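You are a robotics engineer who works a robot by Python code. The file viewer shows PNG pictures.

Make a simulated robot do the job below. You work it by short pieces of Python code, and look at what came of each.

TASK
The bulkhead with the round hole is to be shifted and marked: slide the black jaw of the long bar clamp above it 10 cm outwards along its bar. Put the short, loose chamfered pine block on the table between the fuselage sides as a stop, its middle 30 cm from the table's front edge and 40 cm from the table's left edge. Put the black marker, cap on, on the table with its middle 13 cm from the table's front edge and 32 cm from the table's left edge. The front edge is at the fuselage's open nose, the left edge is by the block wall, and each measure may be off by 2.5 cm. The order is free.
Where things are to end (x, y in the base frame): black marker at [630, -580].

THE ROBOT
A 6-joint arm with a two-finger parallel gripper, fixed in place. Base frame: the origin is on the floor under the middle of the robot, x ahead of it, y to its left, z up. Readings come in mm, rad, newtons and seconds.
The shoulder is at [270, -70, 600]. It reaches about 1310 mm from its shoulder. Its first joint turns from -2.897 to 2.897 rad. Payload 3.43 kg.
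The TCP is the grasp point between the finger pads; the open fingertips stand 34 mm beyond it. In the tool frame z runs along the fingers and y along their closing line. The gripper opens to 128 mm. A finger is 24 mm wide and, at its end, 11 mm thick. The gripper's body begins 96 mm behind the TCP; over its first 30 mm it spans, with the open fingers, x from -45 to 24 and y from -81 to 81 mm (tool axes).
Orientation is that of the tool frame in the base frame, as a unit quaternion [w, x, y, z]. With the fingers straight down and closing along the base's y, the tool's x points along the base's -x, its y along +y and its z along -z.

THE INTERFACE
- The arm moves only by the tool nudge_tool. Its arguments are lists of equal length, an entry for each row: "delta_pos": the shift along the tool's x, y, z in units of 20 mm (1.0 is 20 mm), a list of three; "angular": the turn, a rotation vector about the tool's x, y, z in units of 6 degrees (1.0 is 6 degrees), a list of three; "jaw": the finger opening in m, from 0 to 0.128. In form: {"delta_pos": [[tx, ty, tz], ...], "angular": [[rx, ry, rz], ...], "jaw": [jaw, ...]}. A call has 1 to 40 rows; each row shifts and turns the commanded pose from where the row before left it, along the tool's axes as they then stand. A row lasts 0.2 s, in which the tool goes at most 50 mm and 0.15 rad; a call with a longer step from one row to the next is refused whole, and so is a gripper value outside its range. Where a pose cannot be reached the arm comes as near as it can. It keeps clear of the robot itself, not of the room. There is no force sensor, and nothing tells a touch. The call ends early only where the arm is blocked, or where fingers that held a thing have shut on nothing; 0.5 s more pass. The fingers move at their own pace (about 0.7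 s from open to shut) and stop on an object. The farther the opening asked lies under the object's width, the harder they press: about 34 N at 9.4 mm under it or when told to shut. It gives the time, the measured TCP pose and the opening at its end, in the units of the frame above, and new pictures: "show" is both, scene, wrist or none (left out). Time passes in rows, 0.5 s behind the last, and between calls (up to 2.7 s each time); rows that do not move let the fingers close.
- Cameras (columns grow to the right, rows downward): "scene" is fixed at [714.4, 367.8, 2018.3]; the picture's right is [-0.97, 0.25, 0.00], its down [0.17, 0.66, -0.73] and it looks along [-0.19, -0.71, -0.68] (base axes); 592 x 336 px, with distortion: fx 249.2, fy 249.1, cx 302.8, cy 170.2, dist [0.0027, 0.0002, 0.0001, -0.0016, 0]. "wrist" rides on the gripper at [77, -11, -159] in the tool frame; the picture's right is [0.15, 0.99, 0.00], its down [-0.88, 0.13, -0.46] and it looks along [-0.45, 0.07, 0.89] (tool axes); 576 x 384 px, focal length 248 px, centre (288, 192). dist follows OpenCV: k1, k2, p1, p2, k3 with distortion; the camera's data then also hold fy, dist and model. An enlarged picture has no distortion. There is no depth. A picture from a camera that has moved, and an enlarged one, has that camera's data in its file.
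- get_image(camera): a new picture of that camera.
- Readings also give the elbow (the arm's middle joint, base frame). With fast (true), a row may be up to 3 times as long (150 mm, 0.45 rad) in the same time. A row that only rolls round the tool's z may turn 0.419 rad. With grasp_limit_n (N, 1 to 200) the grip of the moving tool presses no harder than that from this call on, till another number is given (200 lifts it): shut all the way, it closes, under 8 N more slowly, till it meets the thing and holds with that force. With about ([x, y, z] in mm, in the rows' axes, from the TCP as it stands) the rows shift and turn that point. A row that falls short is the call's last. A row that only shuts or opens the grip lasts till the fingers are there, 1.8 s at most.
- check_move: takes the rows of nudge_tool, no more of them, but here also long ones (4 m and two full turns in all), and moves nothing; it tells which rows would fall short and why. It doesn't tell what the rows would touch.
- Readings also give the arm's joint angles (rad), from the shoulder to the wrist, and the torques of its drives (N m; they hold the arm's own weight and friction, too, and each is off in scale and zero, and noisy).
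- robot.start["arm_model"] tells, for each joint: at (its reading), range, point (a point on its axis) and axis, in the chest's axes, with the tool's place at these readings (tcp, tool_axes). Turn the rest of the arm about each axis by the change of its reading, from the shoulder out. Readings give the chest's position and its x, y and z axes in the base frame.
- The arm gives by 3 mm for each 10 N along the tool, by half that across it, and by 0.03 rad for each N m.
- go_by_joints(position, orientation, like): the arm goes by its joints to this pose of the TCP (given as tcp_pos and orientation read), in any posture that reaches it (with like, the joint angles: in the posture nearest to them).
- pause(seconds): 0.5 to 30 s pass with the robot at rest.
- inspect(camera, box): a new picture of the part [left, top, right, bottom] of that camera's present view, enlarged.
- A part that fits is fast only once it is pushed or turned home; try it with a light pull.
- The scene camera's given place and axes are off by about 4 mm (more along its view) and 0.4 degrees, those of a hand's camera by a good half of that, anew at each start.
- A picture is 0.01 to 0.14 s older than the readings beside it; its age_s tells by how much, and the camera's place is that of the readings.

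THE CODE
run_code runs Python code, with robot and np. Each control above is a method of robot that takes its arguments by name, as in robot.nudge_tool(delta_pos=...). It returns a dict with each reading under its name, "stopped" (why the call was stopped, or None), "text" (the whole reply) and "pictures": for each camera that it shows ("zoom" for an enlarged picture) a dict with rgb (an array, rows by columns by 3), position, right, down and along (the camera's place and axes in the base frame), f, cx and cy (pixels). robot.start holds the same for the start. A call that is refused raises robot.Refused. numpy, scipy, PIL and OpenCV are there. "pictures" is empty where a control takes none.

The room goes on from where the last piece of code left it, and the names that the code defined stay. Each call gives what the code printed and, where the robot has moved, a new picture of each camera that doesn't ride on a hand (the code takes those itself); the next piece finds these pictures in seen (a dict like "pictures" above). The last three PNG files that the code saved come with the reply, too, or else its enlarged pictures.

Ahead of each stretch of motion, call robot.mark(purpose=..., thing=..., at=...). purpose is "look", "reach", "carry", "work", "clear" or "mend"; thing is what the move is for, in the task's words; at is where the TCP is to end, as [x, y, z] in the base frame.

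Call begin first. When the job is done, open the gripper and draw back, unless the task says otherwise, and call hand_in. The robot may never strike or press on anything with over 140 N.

Request:
begin()

```text
The code runs in /workdir/runs/start0.
clock: 0.0
tcp_pos: [992.1, -110.9, 926.3]
orientation: [-0.001, 0.0, 1.0, 0.0]
opening: 128.1
joint angles: [0.056, 0.342, 0.0, 1.204, 0.0, 1.593, -0.056]
joint torques: [0.48, -39.22, -2.02, -16.21, 0.14, 0.24, -0.13]
elbow: [504.1, -82.3, 1126.9]
chest position: [271.2, 0.2, 599.0]
chest axes: [[1.0, 0.0, -0.0019], [0.0, 1.0, 0.0008], [0.0019, -0.0008, 1.0]]
at 0 s; pictures: scene
```

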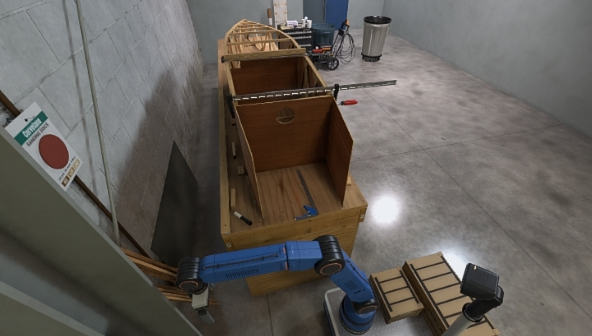

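```python
print(robot.start.keys())
print(robot.start['arm_model'])
print(robot.start['text'])
from PIL import Image
r=robot.inspect(camera='scene',box=[200,60,420,260])
z=r['pictures']['zoom']; print({k:v for k,v in z.items() if k!='rgb'}, z['rgb'].shape)
Image.fromarray(z['rgb']).save('a.png')
w=robot.get_image(camera='wrist')['pictures']['wrist']; print({k:v for k,v in w.items() if k!='rgb'})
Image.fromarray(w['rgb']).save('w.png')
```

```text
dict_keys(['stopped', 'text', 'clock', 'tcp_pos', 'orientation', 'opening', 'joint angles', 'joint torques', 'elbow', 'chest position', 'chest axes', 'pictures', 'arm_model'])
{'at': [0.05603, 0.34278, 0.0, 1.20445, 0.0, 1.59331, -0.05603], 'range': [[-2.86234, 2.86234], [-1.46608, 2.05949], [0.0, 0.0], [0.03491, 2.56563], [-2.86234, 2.86234], [-2.00713, 2.00713], [-3.00197, 3.00197]], 'point': [[-0.8, -69.6, -163.2], [-1.2, -69.5, 1.8], [56.2, -72.6, 163.6], [232.1, -82.2, 526.3], [386.7, -90.9, 575.1], [717.7, -109.4, 583.5], [717.9, -109.5, 513.5]], 'axis': [[0.0019, -0.0008, -1.0], [0.056, 0.9984, -0.0007], [0.0, 0.0, 0.0], [0.056, 0.9984, -0.0007], [0.9981, -0.056, 0.0255], [0.056, 0.9984, -0.0007], [0.0029, -0.0009, -1.0]], 'slides': [False, False, False, False, False, False, False], 'tcp': [718.4, -109.6, 332.6], 'tool_axes': [[-1.0, 0.0, -0.0029], [0.0001, 1.0, -0.0009], [0.0029, -0.0009, -1.0]]}
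clock: 0.0
tcp_pos: [992.1, -110.9, 926.3]
orientation: [-0.001, 0.0, 1.0, 0.0]
opening: 128.1
joint angles: [0.056, 0.342, 0.0, 1.204, 0.0, 1.593, -0.056]
joint torques: [0.48, -39.22, -2.02, -16.21, 0.14, 0.24, -0.13]
elbow: [504.1, -82.3, 1126.9]
chest position: [271.2, 0.2, 599.0]
chest axes: [[1.0, 0.0, -0.0019], [0.0, 1.0, 0.0008], [0.0019, -0.0008, 1.0]]
{'position': array([ 714.4,  367.8, 2018.3]), 'right': array([-0.9671,  0.2545,  0.    ]), 'down': array([ 0.1727,  0.6561, -0.7346]), 'along': array([-0.187 , -0.7104, -0.6785]), 'f': 416.6, 'cx': 283.4, 'cy': 184.3, 'age_s': 0.046} (335, 592, 3)
{'position': array([ 917.5, -124. , 1083.8]), 'right': array([-1.472e-01,  9.891e-01, -2.000e-04]), 'down': array([0.881 , 0.1312, 0.4547]), 'along': array([ 0.4498,  0.0667, -0.8907]), 'f': 247.5, 'cx': 288.0, 'cy': 192.0, 'age_s': 0.043}
at 0 s; pictures: a.png, w.png
```

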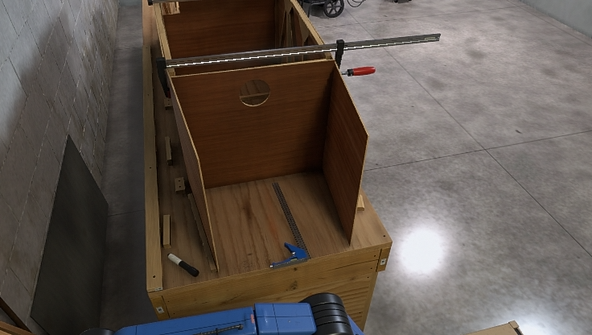

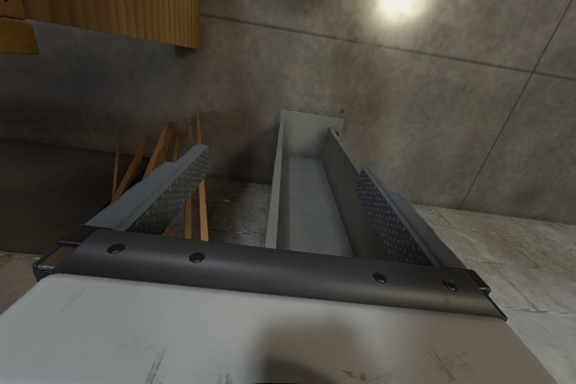

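```python
Z={}
def zoom(name,box,cam='scene',s=2):
    r=robot.inspect(camera=cam,box=box)
    z=r['pictures']['zoom']; Z[name]=z
    im=Image.fromarray(z['rgb']); im=im.resize((im.width*s,im.height*s),Image.LANCZOS); im.save(name+'.png')
    print(name,{k:v for k,v in z.items() if k!='rgb'}, z['rgb'].shape)
    return z
zoom('z1',[205,175,304,231])
zoom('z2',[210,125,309,181])
zoom('z3',[305,68,404,124])
```

```text
z1 {'position': array([ 714.4,  367.8, 2018.3]), 'right': array([-0.9671,  0.2545,  0.    ]), 'down': array([ 0.1727,  0.6561, -0.7346]), 'along': array([-0.187 , -0.7104, -0.6785]), 'f': 1488.0, 'cx': 583.6, 'cy': -28.6, 'age_s': 0.046} (335, 592, 3)
z2 {'position': array([ 714.4,  367.8, 2018.3]), 'right': array([-0.9671,  0.2545,  0.    ]), 'down': array([ 0.1727,  0.6561, -0.7346]), 'along': array([-0.187 , -0.7104, -0.6785]), 'f': 1488.0, 'cx': 553.7, 'cy': 269.8, 'age_s': 0.046} (335, 592, 3)
z3 {'position': array([ 714.4,  367.8, 2018.3]), 'right': array([-0.9671,  0.2545,  0.    ]), 'down': array([ 0.1727,  0.6561, -0.7346]), 'along': array([-0.187 , -0.7104, -0.6785]), 'f': 1487.6, 'cx': -13.4, 'cy': 610.6, 'age_s': 0.046} (335, 592, 3)
at 0 s; pictures: z1.png, z2.png, z3.png
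```

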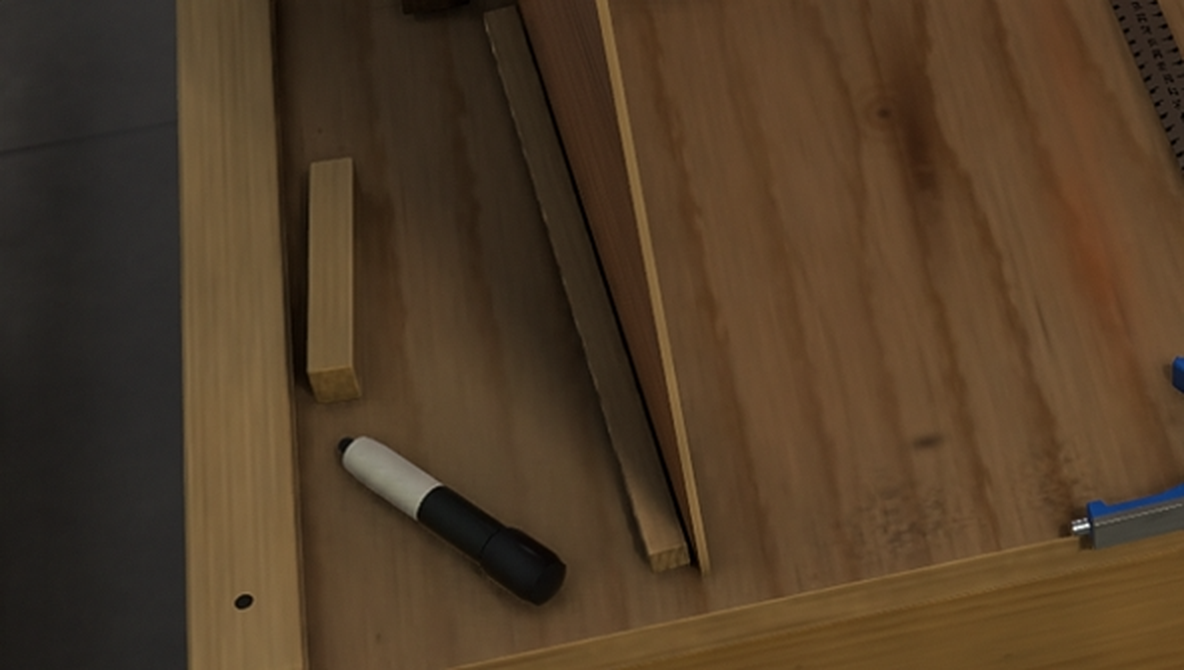

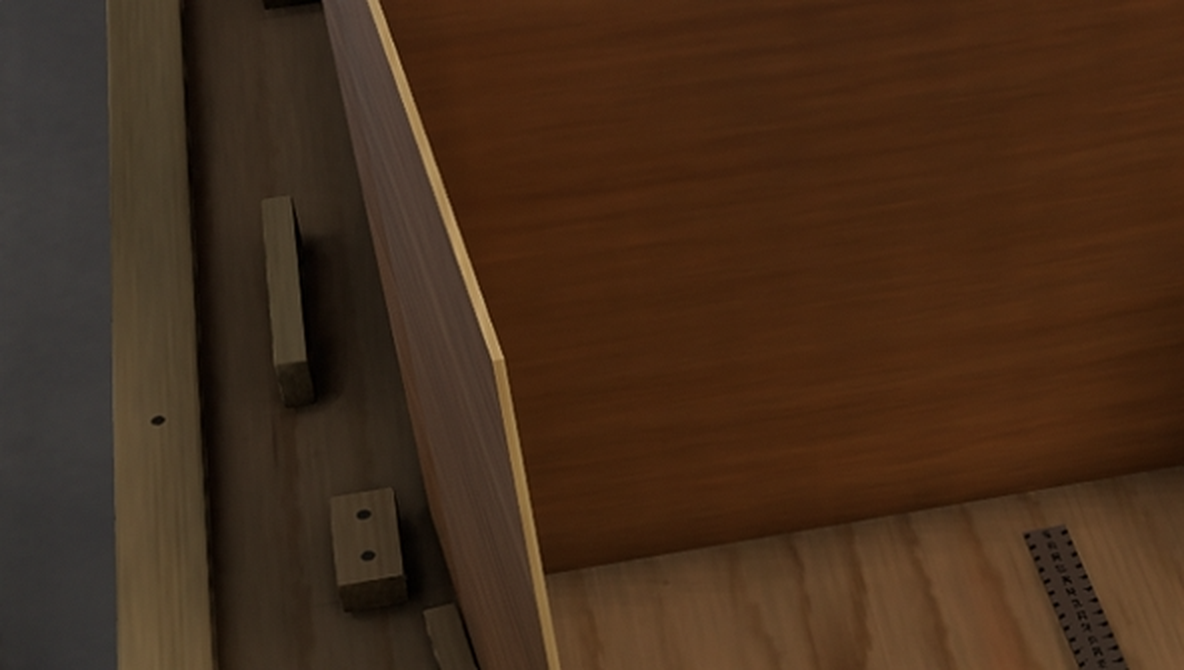

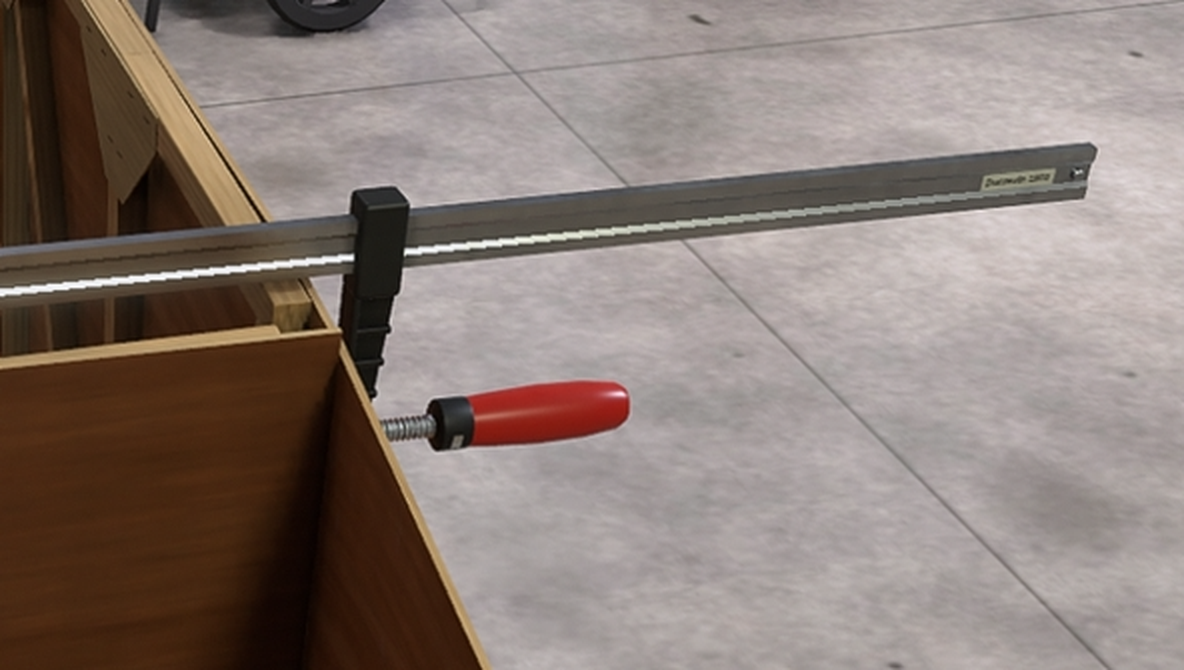

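```python
zoom('z4',[285,170,384,226])
zoom('z5',[205,80,304,136])
zoom('z6',[205,200,381,300])
```

```text
z4 {'position': array([ 714.4,  367.8, 2018.3]), 'right': array([-0.9671,  0.2545,  0.    ]), 'down': array([ 0.1727,  0.6561, -0.7346]), 'along': array([-0.187 , -0.7104, -0.6785]), 'f': 1487.6, 'cx': 106.3, 'cy': 0.9, 'age_s': 0.046} (335, 592, 3)
z5 {'position': array([ 714.4,  367.8, 2018.3]), 'right': array([-0.9671,  0.2545,  0.    ]), 'down': array([ 0.1727,  0.6561, -0.7346]), 'along': array([-0.187 , -0.7104, -0.6785]), 'f': 1488.0, 'cx': 583.4, 'cy': 538.6, 'age_s': 0.046} (335, 592, 3)
z6 {'position': array([ 714.4,  367.8, 2018.3]), 'right': array([-0.9671,  0.2545,  0.    ]), 'down': array([ 0.1727,  0.6561, -0.7346]), 'along': array([-0.187 , -0.7104, -0.6785]), 'f': 833.2, 'cx': 328.1, 'cy': -99.5, 'age_s': 0.046} (335, 592, 3)
at 0 s; pictures: z4.png, z5.png, z6.png
```

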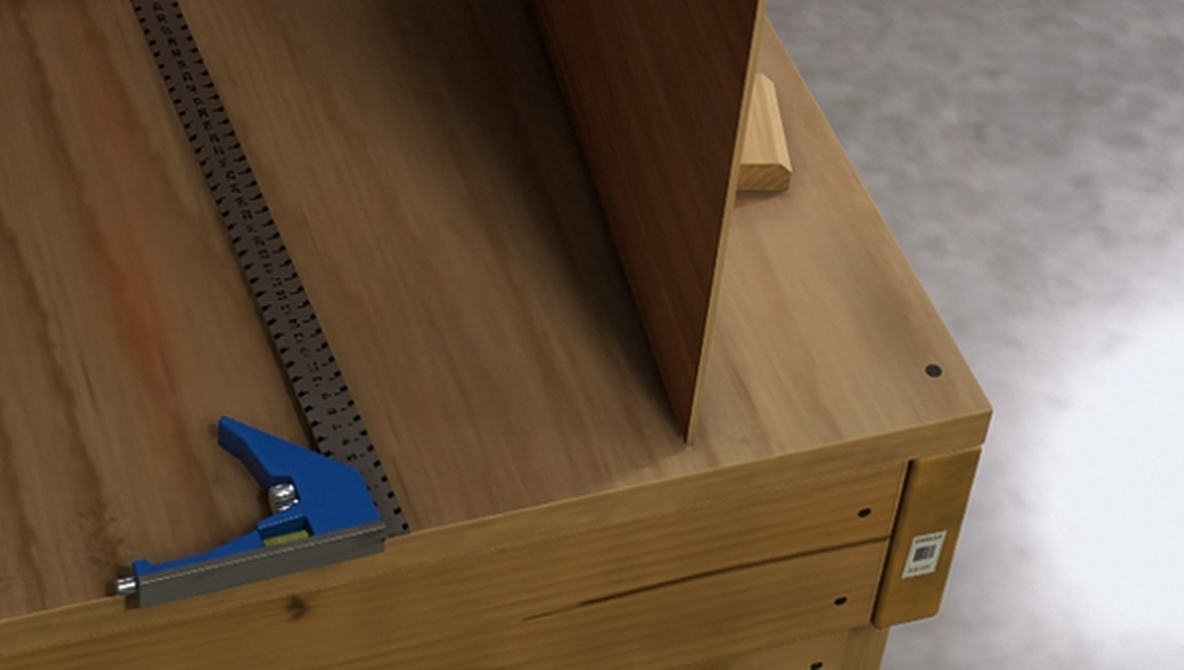

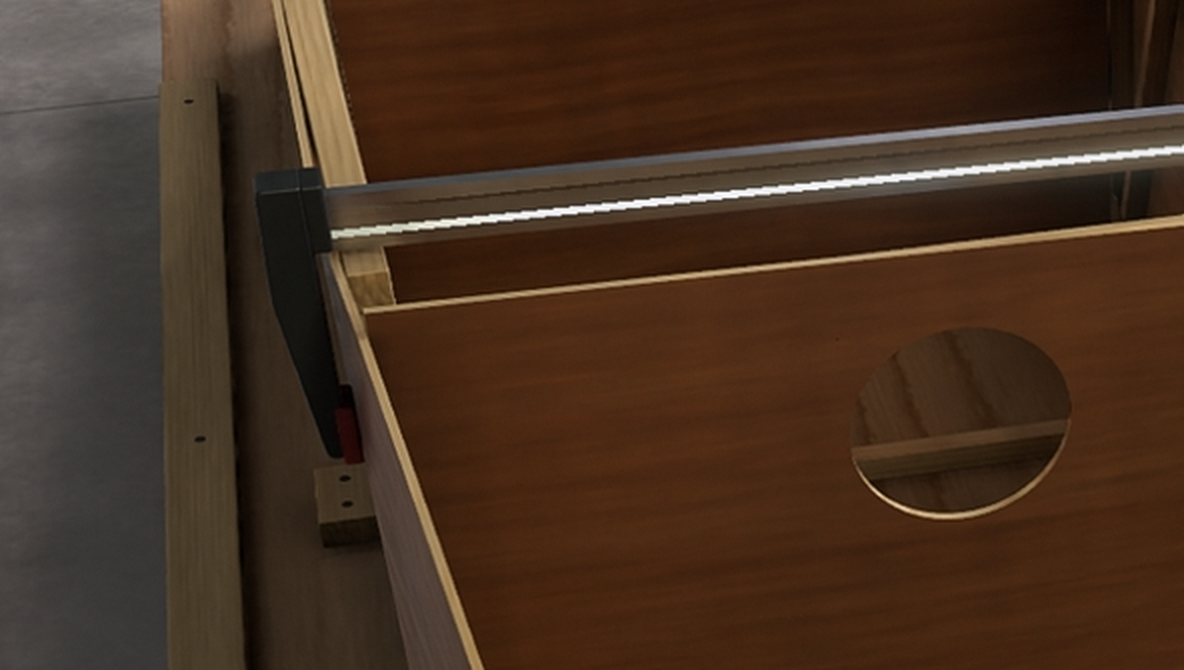

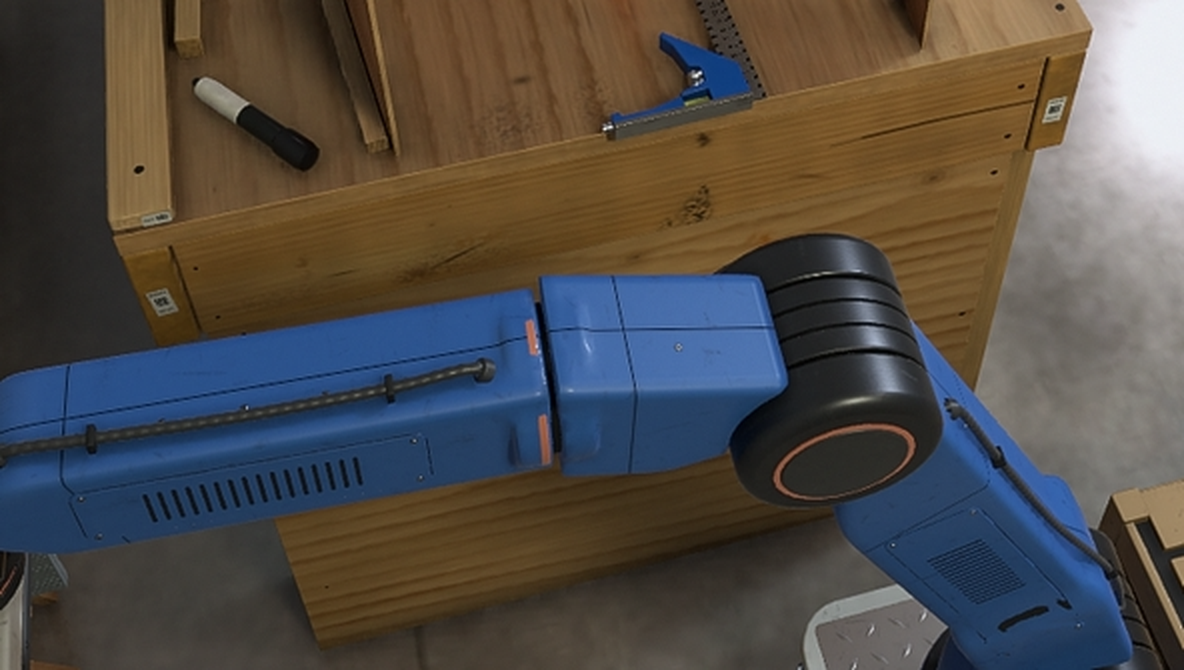

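```python
def ray(p,u,v,s=2):
    # u,v in px of the s-times enlarged file
    u=(u+0.5)/s-0.5; v=(v+0.5)/s-0.5
    d=np.array(p['along'])+np.array(p['right'])*(u-p['cx'])/p['f']+np.array(p['down'])*(v-p['cy'])/p.get('fy',p['f'])
    return np.array(p['position'],float),d/np.linalg.norm(d)
def onz(p,u,v,z,s=2):
    o,d=ray(p,u,v,s); return o+d*(z-o[2])/d[2]
def ony(p,u,v,y,s=2):
    o,d=ray(p,u,v,s); return o+d*(y-o[1])/d[1]
def proj(p,X,s=2):
    d=np.array(X,float)-np.array(p['position'])
    zz=d@p['along']
    return ((np.array([p['cx']+p['f']*(d@p['right'])/zz,p['cy']+p['f']*(d@p['down'])/zz])+0.5)*s-0.5)
np.set_printoptions(precision=1,suppress=True)
for z in [750,800,850,880,900,920]:
    print(z,onz(Z['z6'],113,236,z),onz(Z['z6'],1091,29,z),onz(Z['z4'],991,410,z),onz(Z['z4'],768,20,z),onz(Z['z5'],162,10,z))
print(onz(Z['z6'],318,646,0))
zoom('z7',[330,165,380,193])
zoom('z8',[300,85,420,215])
```

```text
750 [ 967.4 -539.4  750. ] [  37.8 -535.2  750. ] [  36.9 -533.9  750. ] [  34.  -856.2  750. ] [  952.  -2785.8   750. ]
800 [ 957.4 -503.7  800. ] [  64.5 -499.6  800. ] [  63.6 -498.4  800. ] [  60.8 -808.   800. ] [  942.6 -2661.5   800. ]
850 [ 947.5 -467.9  850. ] [  91.1 -464.   850. ] [  90.3 -462.8  850. ] [  87.6 -759.7  850. ] [  933.2 -2537.2   850. ]
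880 [ 941.5 -446.5  880. ] [ 107.1 -442.7  880. ] [ 106.4 -441.5  880. ] [ 103.7 -730.8  880. ] [  927.6 -2462.6   880. ]
900 [ 937.5 -432.2  900. ] [ 117.8 -428.4  900. ] [ 117.1 -427.3  900. ] [ 114.5 -711.5  900. ] [  923.9 -2412.8   900. ]
920 [ 933.5 -417.8  920. ] [ 128.5 -414.2  920. ] [ 127.7 -413.   920. ] [ 125.2 -692.2  920. ] [  920.1 -2363.1   920. ]
[ 900.9 -457.4    0. ]
z7 {'position': array([ 714.4,  367.8, 2018.3]), 'right': array([-1. ,  0.3,  0. ]), 'down': array([ 0.2,  0.7, -0.7]), 'along': array([-0.2, -0.7, -0.7]), 'f': 2943.4, 'cx': -321.4, 'cy': 62.9, 'age_s': 0.046} (335, 592, 3)
z8 {'position': array([ 714.4,  367.8, 2018.3]), 'right': array([-1. ,  0.3,  0. ]), 'down': array([ 0.2,  0.7, -0.7]), 'along': array([-0.2, -0.7, -0.7]), 'f': 640.7, 'cx': 148.5, 'cy': 219.2, 'age_s': 0.046} (335, 592, 3)
at 0 s; pictures: z7.png, z8.png
```

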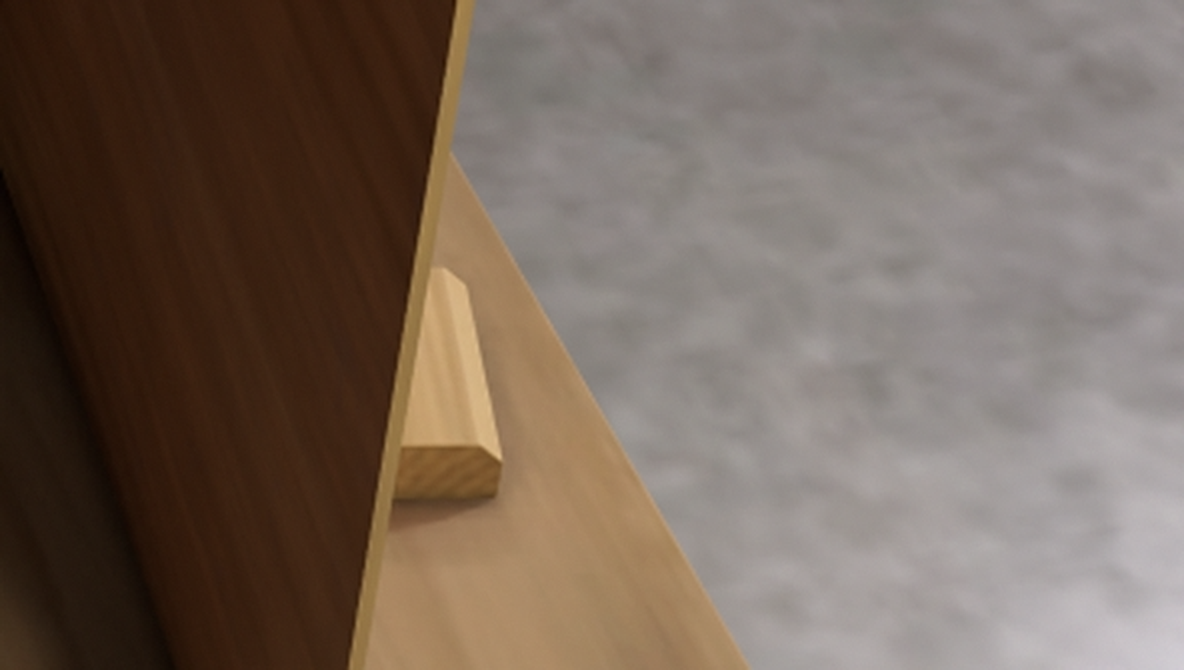

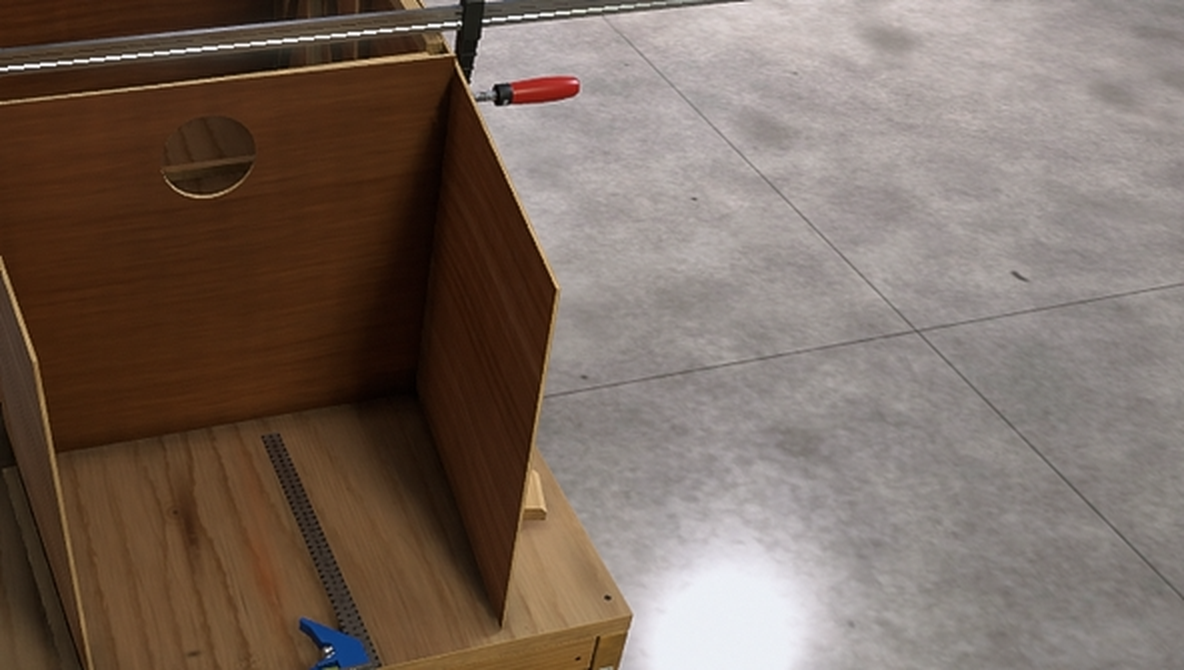

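```python
np.set_printoptions(precision=3,suppress=True)
T=865
def P(n,*a): print(n,*[np.round(x,1) for x in a])
P('R side front bottom',onz(Z['z4'],689,445,T))
P('L side front bottom',onz(Z['z1'],705,574,T))
P('bulk R bottom',onz(Z['z8'],417,393,T)); P('bulk L bottom vis',onz(Z['z8'],58,453,T))
yb=onz(Z['z4'],689,445,T)[1]
P('R side front top',ony(Z['z8'],557,290,yb)); P('L side front top',ony(Z['z2'],500,360,onz(Z['z1'],705,574,T)[1]))
yk=onz(Z['z8'],417,393,T)[1]
P('bulk R top',ony(Z['z3'],338,333,yk)); P('bulk L top',ony(Z['z5'],365,313,yk))
P('marker ends',onz(Z['z1'],343,445,T+11),onz(Z['z1'],553,583,T+13))
P('block',onz(Z['z7'],497,496,T),onz(Z['z7'],395,499,T), [onz(Z['z7'],481,446,T+h) for h in (15,20,25)],[onz(Z['z7'],446,268,T+h) for h in (15,20,25)])
P('ruler',onz(Z['z8'],262,436,T),onz(Z['z8'],280,434,T),onz(Z['z4'],410,533,T))
P('square head',onz(Z['z4'],222,418,T+15),onz(Z['z4'],115,586,T+5))
P('near block',onz(Z['z1'],316,402,T),onz(Z['z1'],361,398,T),onz(Z['z1'],311,163,T+22))
P('batten',onz(Z['z1'],655,572,T),onz(Z['z1'],690,565,T),onz(Z['z1'],486,14,T+12))
P('rail',onz(Z['z1'],305,660,T),onz(Z['z1'],275,10,T))
for zt in (1250,1280,1310,1340):
  P('jaw top',zt,onz(Z['z3'],380,197,zt),onz(Z['z5'],288,180,zt),onz(Z['z3'],1090,146,zt))
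```

```text
R side front bottom [ 251.8 -469.7  865. ]
L side front bottom [ 714.3 -476.8  865. ]
bulk R bottom [ 213.3 -888.   865. ]
bulk L bottom vis [ 707.1 -893.3  865. ]
R side front top [ 255.4 -469.7 1342.6]
L side front top [ 714.5 -476.8 1350.6]
bulk R top [ 202.1 -888.  1359.6]
bulk L top [ 753.3 -888.  1369.3]
marker ends [ 871.2 -586.5  876. ] [ 782.4 -480.1  878. ]
block [ 136.2 -618.9  865. ] [ 163.2 -624.8  865. ] [[ 140.6 -624.4  880. ]
 [ 143.1 -620.1  885. ]
 [ 145.6 -615.7  890. ]] [[ 123.1 -691.   880. ]
 [ 125.7 -686.3  885. ]
 [ 128.3 -681.7  890. ]]
ruler [ 440.7 -857.2  865. ] [ 416.6 -855.   865. ] [ 400.7 -453.5  865. ]
square head [ 472.8 -532.7  880. ] [ 545.2 -455.9  870. ]
near block [ 883.9 -625.8  865. ] [ 862.5 -622.7  865. ] [ 875.2 -767.4  887. ]
batten [ 736.7 -483.9  865. ] [ 720.4 -483.6  865. ] [ 777.8 -867.2  877. ]
rail [ 896.3 -476.4  865. ] [ 891.9 -913.4  865. ]
jaw top 1250 [   30.9 -1260.2  1250. ] [  792.8 -1286.   1250. ] [ -424.9 -1217.8  1250. ]
jaw top 1280 [   57.6 -1196.6  1280. ] [  789.8 -1221.4  1280. ] [ -380.4 -1155.9  1280. ]
jaw top 1310 [   84.2 -1133.1  1310. ] [  786.7 -1156.8  1310. ] [ -335.9 -1094.   1310. ]
jaw top 1340 [  110.9 -1069.5  1340. ] [  783.7 -1092.2  1340. ] [ -291.5 -1032.   1340. ]
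at 0 s; pictures: none, as the robot has not moved
```

```python
zoom('z9',[150,245,290,325])
zoom('z10',[270,225,430,335])
zoom('z11',[322,78,366,112])
```

```text
z9 {'position': array([ 714.4,  367.8, 2018.3]), 'right': array([-0.967,  0.255,  0.   ]), 'down': array([ 0.173,  0.656, -0.735]), 'along': array([-0.187, -0.71 , -0.678]), 'f': 1042.0, 'cx': 640.3, 'cy': -312.0, 'age_s': 0.046} (335, 592, 3)
z10 {'position': array([ 714.4,  367.8, 2018.3]), 'right': array([-0.967,  0.255,  0.   ]), 'down': array([ 0.173,  0.656, -0.735]), 'along': array([-0.187, -0.71 , -0.678]), 'f': 758.5, 'cx': 151.8, 'cy': -166.9, 'age_s': 0.046} (335, 592, 3)
z11 {'position': array([ 714.4,  367.8, 2018.3]), 'right': array([-0.967,  0.255,  0.   ]), 'down': array([ 0.173,  0.656, -0.735]), 'along': array([-0.187, -0.71 , -0.678]), 'f': 2451.3, 'cx': -109.8, 'cy': 907.5, 'age_s': 0.046} (335, 592, 3)
at 0 s; pictures: z9.png, z10.png, z11.png
```

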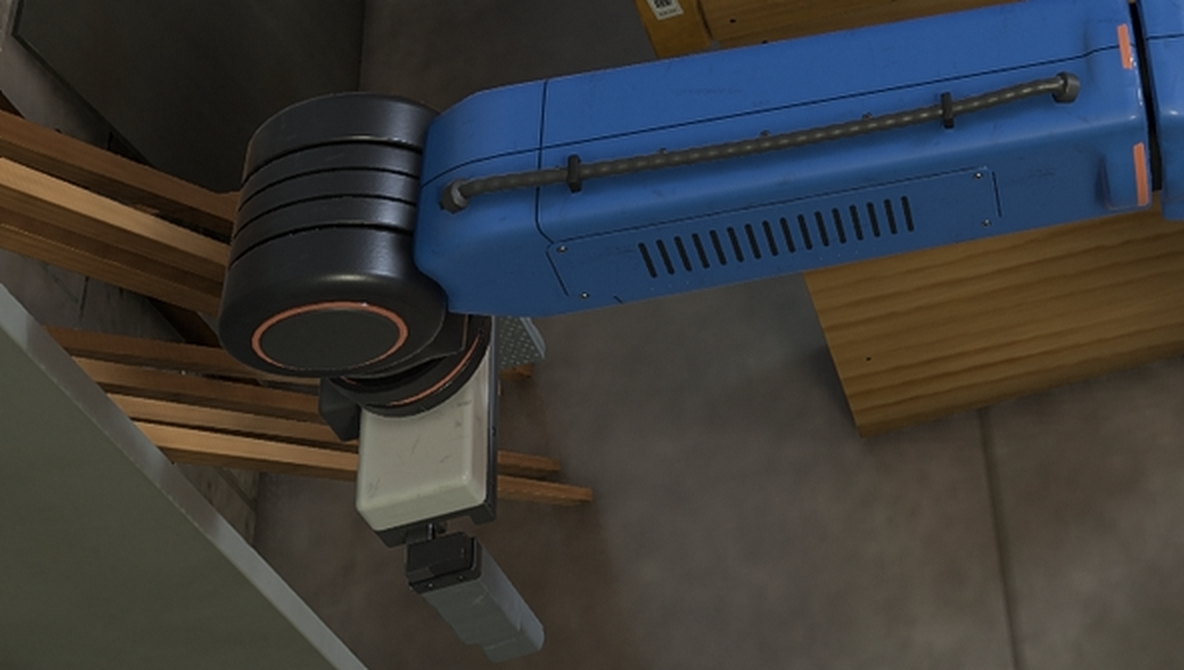

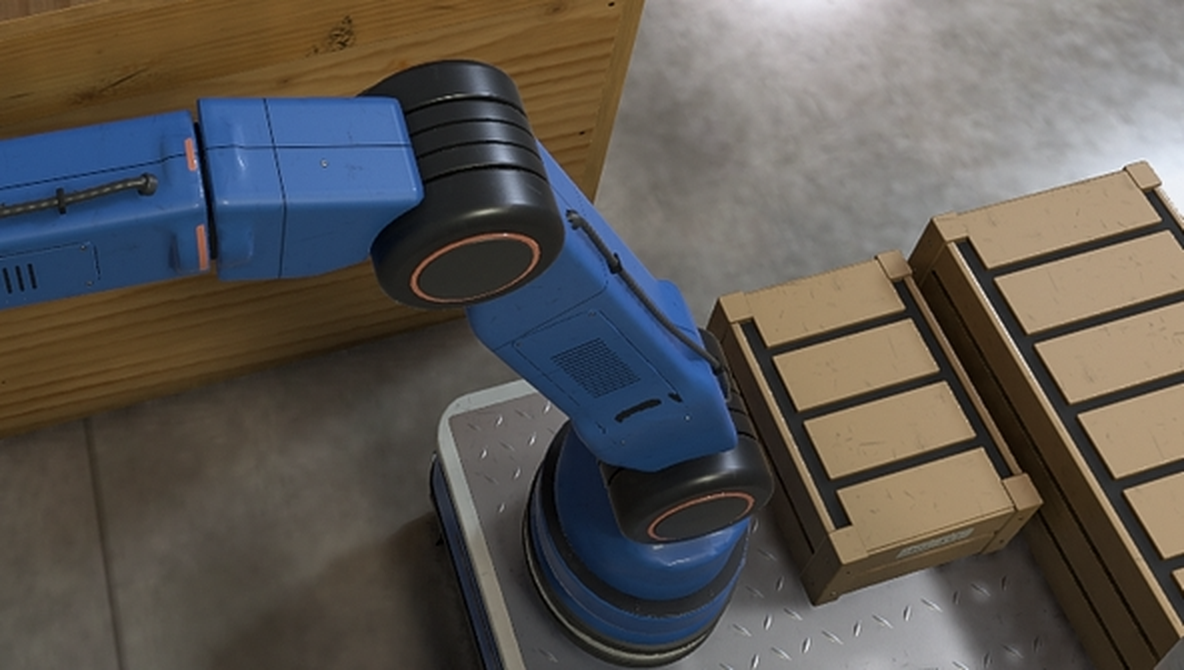

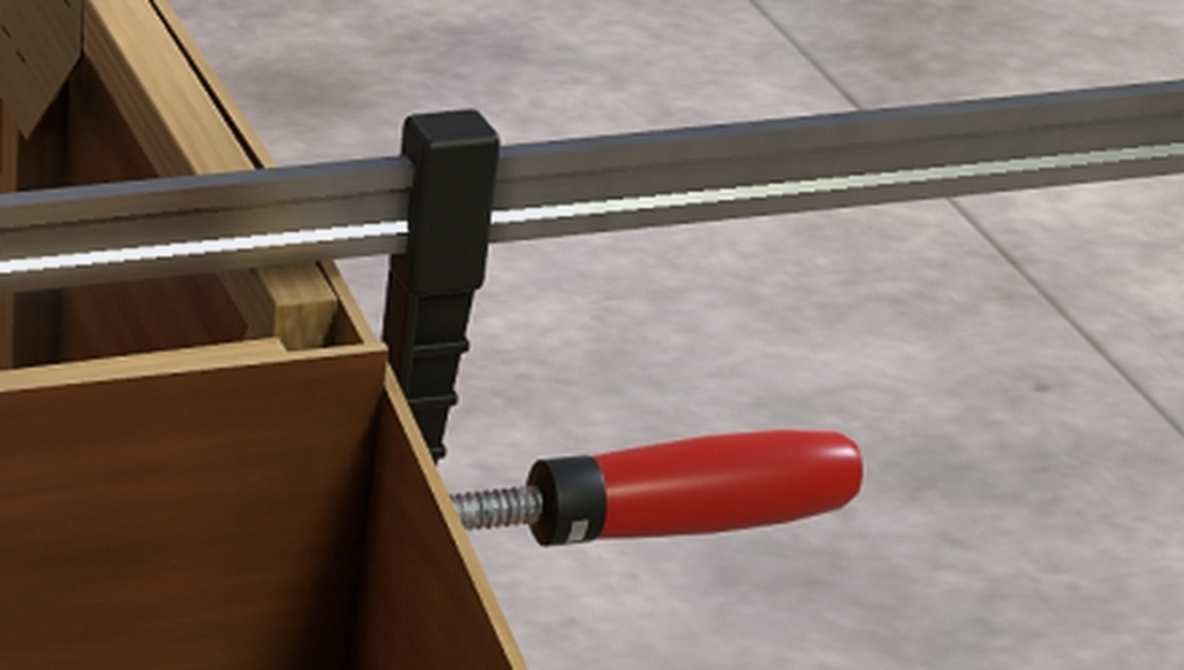

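```python
from scipy.spatial.transform import Rotation as Rot, Slerp
from scipy.optimize import least_squares
from PIL import ImageDraw
AM=robot.start['arm_model']; C0=np.array(robot.start['chest position']); CA=np.array(robot.start['chest axes']).T
JP=[C0+CA@np.array(p) for p in AM['point']]; JA=[CA@np.array(a) for a in AM['axis']]
JA=[a/np.linalg.norm(a) if np.linalg.norm(a)>0 else a for a in JA]
Q0=np.array(AM['at']); RG=np.array(AM['range'])
def q2R(q): return Rot.from_quat([q[1],q[2],q[3],q[0]]).as_matrix()
def R2q(R): x,y,z,w=Rot.from_matrix(R).as_quat(); return [w,x,y,z]
TP0=np.array(robot.start['tcp_pos']); TR0=q2R(robot.start['orientation'])
def fk_all(q):
    R=np.eye(3); t=np.zeros(3); out=[]
    for i in range(7):
        Ri=Rot.from_rotvec(JA[i]*(q[i]-Q0[i])).as_matrix(); ti=JP[i]-Ri@JP[i]
        t=R@ti+t; R=R@Ri; out.append((R,t))
    return out
def fk(q):
    R,t=fk_all(q)[-1]; return R@TP0+t,R@TR0
IDX=[0,1,3,4,5,6]
def ik(p,R,q0):
    q=np.array(q0,float)
    for it in range(60):
        F=fk_all(q); Rr,t=F[-1]; pc=Rr@TP0+t; Rc=Rr@TR0
        e=np.r_[(np.array(p)-pc)/300,Rot.from_matrix(R@Rc.T).as_rotvec()]
        if np.linalg.norm(e)<1e-5: break
        J=np.zeros((6,6))
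        for k,i in enumerate(IDX):
            a=F[i][0]@JA[i]; o=F[i][0]@JP[i]+F[i][1]
            J[:3,k]=np.cross(a,pc-o)/300; J[3:,k]=a
        dq=np.linalg.solve(J.T@J+1e-4*np.eye(6),J.T@e)
        m=np.abs(dq).max()
        if m>0.3: dq*=0.3/m
        q[IDX]+=dq; q=np.clip(q,RG[:,0],RG[:,1])
    return q,np.linalg.norm(e)
def cyl(c,a,r,h0,h1,n=16,m=5):
    a=a/np.linalg.norm(a); u=np.cross(a,[0.3,0.5,0.81]); u/=np.linalg.norm(u); v=np.cross(a,u)
    pts=[c+a*h+r*(np.cos(t)*u+np.sin(t)*v) for h in np.linspace(h0,h1,m) for t in np.linspace(0,2*np.pi,n,endpoint=False)]
    pts+=[c+a*h+r*.5*(np.cos(t)*u+np.sin(t)*v) for h in (h0,h1) for t in np.linspace(0,2*np.pi,6,endpoint=False)]
    return np.array(pts)
def boxp(lo,hi,step=15):
    g=[np.linspace(lo[i],hi[i],max(2,int(abs(hi[i]-lo[i])/step)+2)) for i in range(3)]
    X=np.array(np.meshgrid(*g,indexing='ij')).reshape(3,-1).T
    k=np.any(np.isclose(X,lo)|np.isclose(X,hi),axis=1); return X[k]
def seg(a,b,side,hw,hh,step=15):
    d=b-a; L=np.linalg.norm(d); d/=L; w=np.cross(d,side)
    B=boxp([0,-hw,-hh],[L,hw,hh],step); return a+B@np.array([d,side,w])
LINK={'upper':(1,seg(JP[1],JP[3].copy(),JA[1],55,58,20)),
 'elbow':(3,cyl(JP[3],JA[3],58,-68,68,20,8)),
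 'fore1':(3,seg(JP[4]-JA[4]*150,JP[4].copy(),JA[3],45,45)),
 'fore2':(4,seg(JP[4],JP[5].copy(),JA[5],40,42)),
 'wrist':(4,cyl(JP[5],JA[5],48,-60,60,20,8))}
def toolpts(op):
    h=op/2
    return {'link6':cyl(np.zeros(3),np.array([0,0,1.]),42,-251,-165,16,7),
     'body':boxp([-45,-81,-165],[28,81,-96],12),
     'cam':boxp([28,-38,-190],[98,18,-142],12),
     'fing':np.vstack([boxp([-12,s*h,-30],[12,s*(h+12),34],8) for s in (1,-1)]+[boxp([-16,s*h,-96],[16,s*(h+20),-30],10) for s in (1,-1)])}
def armpts(q,op=128):
    F=fk_all(q); o={k:P_@F[i][0].T+F[i][1] for k,(i,P_) in LINK.items()}
    p,R=fk(q)
    for k,v in TPC(op).items(): o[k]=v@R.T+p
    return o
_c={}
def TPC(op):
    op=int(round(op))
    if op not in _c: _c[op]=toolpts(op)
    return _c[op]
def overlay(name,pts,out,s=2):
    z=Z[name]; im=Image.fromarray(z['rgb']); im=im.resize((im.width*s,im.height*s),Image.LANCZOS); d=ImageDraw.Draw(im)
    cols=['red','lime','yellow','cyan','magenta','white','orange','red','lime','yellow']
    for c,(k,v) in zip(cols*3,pts.items()):
        for X in v:
            if (np.array(X)-z['position'])@z['along']<10: continue
            u=proj(z,X,s); d.ellipse([u[0]-1,u[1]-1,u[0]+1,u[1]+1],fill=c)
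    im.save(out)
overlay('z9',armpts(Q0),'o1.png'); overlay('z10',armpts(Q0),'o2.png')
```

```text
at 0 s; pictures: o1.png, o2.png
```

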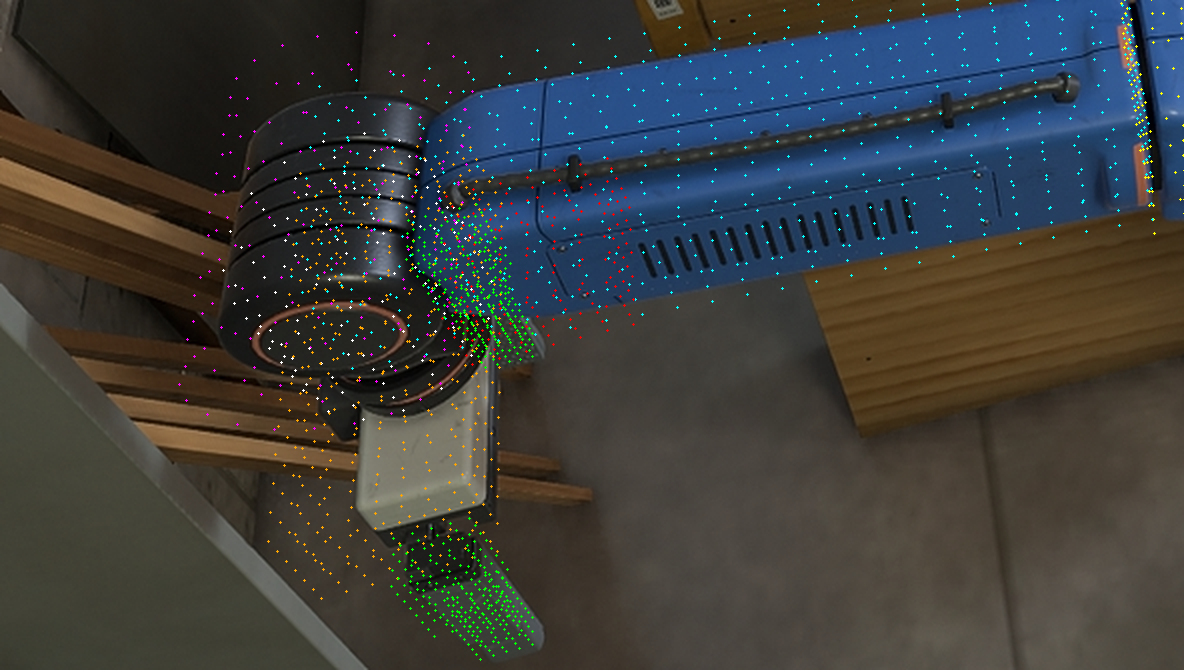

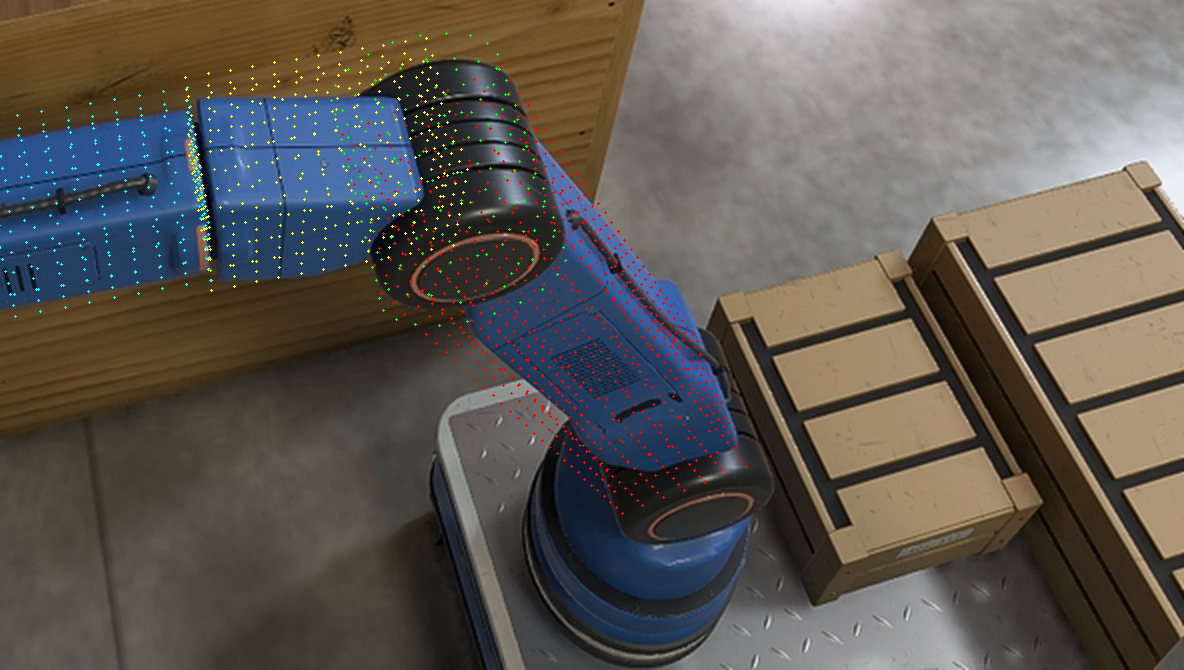

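```python
Z['w0']=w
P('column',onz(w,281,110,0,1),onz(w,343,121,0,1),'wall',onz(w,450,208,0,1),'sticks',onz(w,198,113,0,1),onz(w,168,125,0,1))
def tri(rays):
    A=np.zeros((3,3)); b=np.zeros(3)
    for o,d in rays:
        M=np.eye(3)-np.outer(d,d); A+=M; b+=M@o
    X=np.linalg.solve(A,b); return X,np.array([np.linalg.norm(np.cross(X-o,d)) for o,d in rays])
# gripper body in tool frame
for uv in [(95,229),(38,272),(470,270),(505,318),(48,276),(500,322),(0,318),(548,383)]:
    o,d=ray(w,*uv,1); o=TR0.T@(o-TP0); d=TR0.T@d
    P(str(uv),o+d*(24-o[0])/d[0],o+d*(-96-o[2])/d[2])
for uv in [(208,146),(197,145),(209,172),(361,168),(369,169),(356,190)]:
    o,d=ray(w,*uv,1); o=TR0.T@(o-TP0); d=TR0.T@d
    P('tip'+str(uv),o+d*(34-o[2])/d[2])
LINK={'upper':(1,seg(JP[1],JP[3].copy(),JA[1],50,58,20)),
 'elbow':(3,cyl(JP[3],JA[3],55,-60,60,20,8)),
 'fore1':(3,seg(JP[4]-JA[4]*130,JP[4].copy(),JA[3],38,38)),
 'fore2':(4,seg(JP[4],JP[5].copy(),JA[5],36,38)),
 'wrist':(4,cyl(JP[5],JA[5],42,-50,50,20,8))}
def toolpts(op):
    h=op/2
    return {'link6':cyl(np.zeros(3),np.array([0,0,1.]),42,-251,-165,16,7),
     'body':boxp([-45,-62,-165],[28,62,-96],12),
     'cam':boxp([28,-38,-190],[98,18,-142],12),
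     'fing':np.vstack([boxp([-12,s*h,-30],[12,s*(h+12),34],8) for s in (1,-1)]+[boxp([-16,s*h,-110],[16,s*(h+19),-30],10) for s in (1,-1)])}
_c={}
zoom('z12',[170,250,240,322])
overlay('z12',armpts(Q0),'o1.png')
```

```text
Traceback (most recent call last):
  File "code8", line 2, in <module>
    P('column',onz(w,281,110,0,1),onz(w,343,121,0,1),'wall',onz(w,450,208,0,1),'sticks',onz(w,198,113,0,1),onz(w,168,125,0,1))
    ~^^^^^^^^^^^^^^^^^^^^^^^^^^^^^^^^^^^^^^^^^^^^^^^^^^^^^^^^^^^^^^^^^^^^^^^^^^^^^^^^^^^^^^^^^^^^^^^^^^^^^^^^^^^^^^^^^^^^^^^^^
  File "code5", line 3, in P
    def P(n,*a): print(n,*[np.round(x,1) for x in a])
                           ~~~~~~~~^^^^^
numpy._core._exceptions._UFuncNoLoopError: ufunc 'multiply' did not contain a loop with signature matching types (dtype('<U4'), dtype('float64')) -> None
at 0 s; pictures: none, as the robot has not moved
```

```python
def P(*a): print(*[x if isinstance(x,str) else np.round(x,1) for x in a])
P('column',onz(w,281,110,0,1),onz(w,343,121,0,1),'wall',onz(w,450,208,0,1),'sticks',onz(w,198,113,0,1),onz(w,168,125,0,1))
def tri(rays):
    A=np.zeros((3,3)); b=np.zeros(3)
    for o,d in rays:
        M=np.eye(3)-np.outer(d,d); A+=M; b+=M@o
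    X=np.linalg.solve(A,b); return X,np.array([np.linalg.norm(np.cross(X-o,d)) for o,d in rays])
for uv in [(95,229),(38,272),(470,270),(505,318),(48,276),(500,322),(0,318),(548,383)]:
    o,d=ray(w,*uv,1); o=TR0.T@(o-TP0); d=TR0.T@d
    P(str(uv),o+d*(24-o[0])/d[0],o+d*(-96-o[2])/d[2])
for uv in [(208,146),(197,145),(209,172),(361,168),(369,169),(356,190)]:
    o,d=ray(w,*uv,1); o=TR0.T@(o-TP0); d=TR0.T@d
    P('tip'+str(uv),o+d*(34-o[2])/d[2])
LINK={'upper':(1,seg(JP[1],JP[3].copy(),JA[1],50,58,20)),
 'elbow':(3,cyl(JP[3],JA[3],55,-60,60,20,8)),
 'fore1':(3,seg(JP[4]-JA[4]*130,JP[4].copy(),JA[3],38,38)),
 'fore2':(4,seg(JP[4],JP[5].copy(),JA[5],36,38)),
 'wrist':(4,cyl(JP[5],JA[5],42,-50,50,20,8))}
def toolpts(op):
    h=op/2
    return {'link6':cyl(np.zeros(3),np.array([0,0,1.]),42,-251,-165,16,7),
     'body':boxp([-45,-62,-165],[28,62,-96],12),
     'cam':boxp([28,-38,-190],[98,18,-142],12),
     'fing':np.vstack([boxp([-12,s*h,-30],[12,s*(h+12),34],8) for s in (1,-1)]+[boxp([-16,s*h,-110],[16,s*(h+19),-30],10) for s in (1,-1)])}
_c={}
zoom('z12',[170,250,240,322])
overlay('z12',armpts(Q0),'o1.png')
```

```text
column [1086.2 -128.9    0. ] [1091.9  140.1    0. ] wall [1433.8  785.1    0. ] sticks [1149.9 -474.4    0. ] [1219.7 -603.4    0. ]
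(95, 229) [ 24.  -63.1 -97.4] [ 22.8 -64.3 -96. ]
(38, 272) [  24.   -64.3 -114.7] [  1.7 -86.7 -96. ]
(470, 270) [ 24.   55.4 -96.1] [ 23.9  55.6 -96. ]
(505, 318) [  24.    53.  -113.9] [  3.1  80.2 -96. ]
(48, 276) [  24.   -61.4 -115.5] [  0.3 -83.9 -96. ]
(500, 322) [  24.    50.4 -115.3] [  0.6  79.6 -96. ]
(0, 318) [  24.   -61.5 -126.1] [ -25.1 -108.1  -96. ]
(548, 383) [  24.    49.9 -129.3] [-36.4 124.5 -96. ]
tip(208, 146) [  9.  -67.6  34. ]
tip(197, 145) [  8.6 -76.2  34. ]
tip(209, 172) [-13.4 -66.7  34. ]
tip(361, 168) [ 8.8 57.7 34. ]
tip(369, 169) [ 8.9 64.5 34. ]
tip(356, 190) [-11.6  59.1  34. ]
z12 {'position': array([ 714.4,  367.8, 2018.3]), 'right': array([-0.967,  0.255,  0.   ]), 'down': array([ 0.173,  0.656, -0.735]), 'along': array([-0.187, -0.71 , -0.678]), 'f': 1159.9, 'cx': 749.2, 'cy': -370.7, 'age_s': 0.046} (335, 592, 3)
at 0 s; pictures: z12.png, o1.png
```

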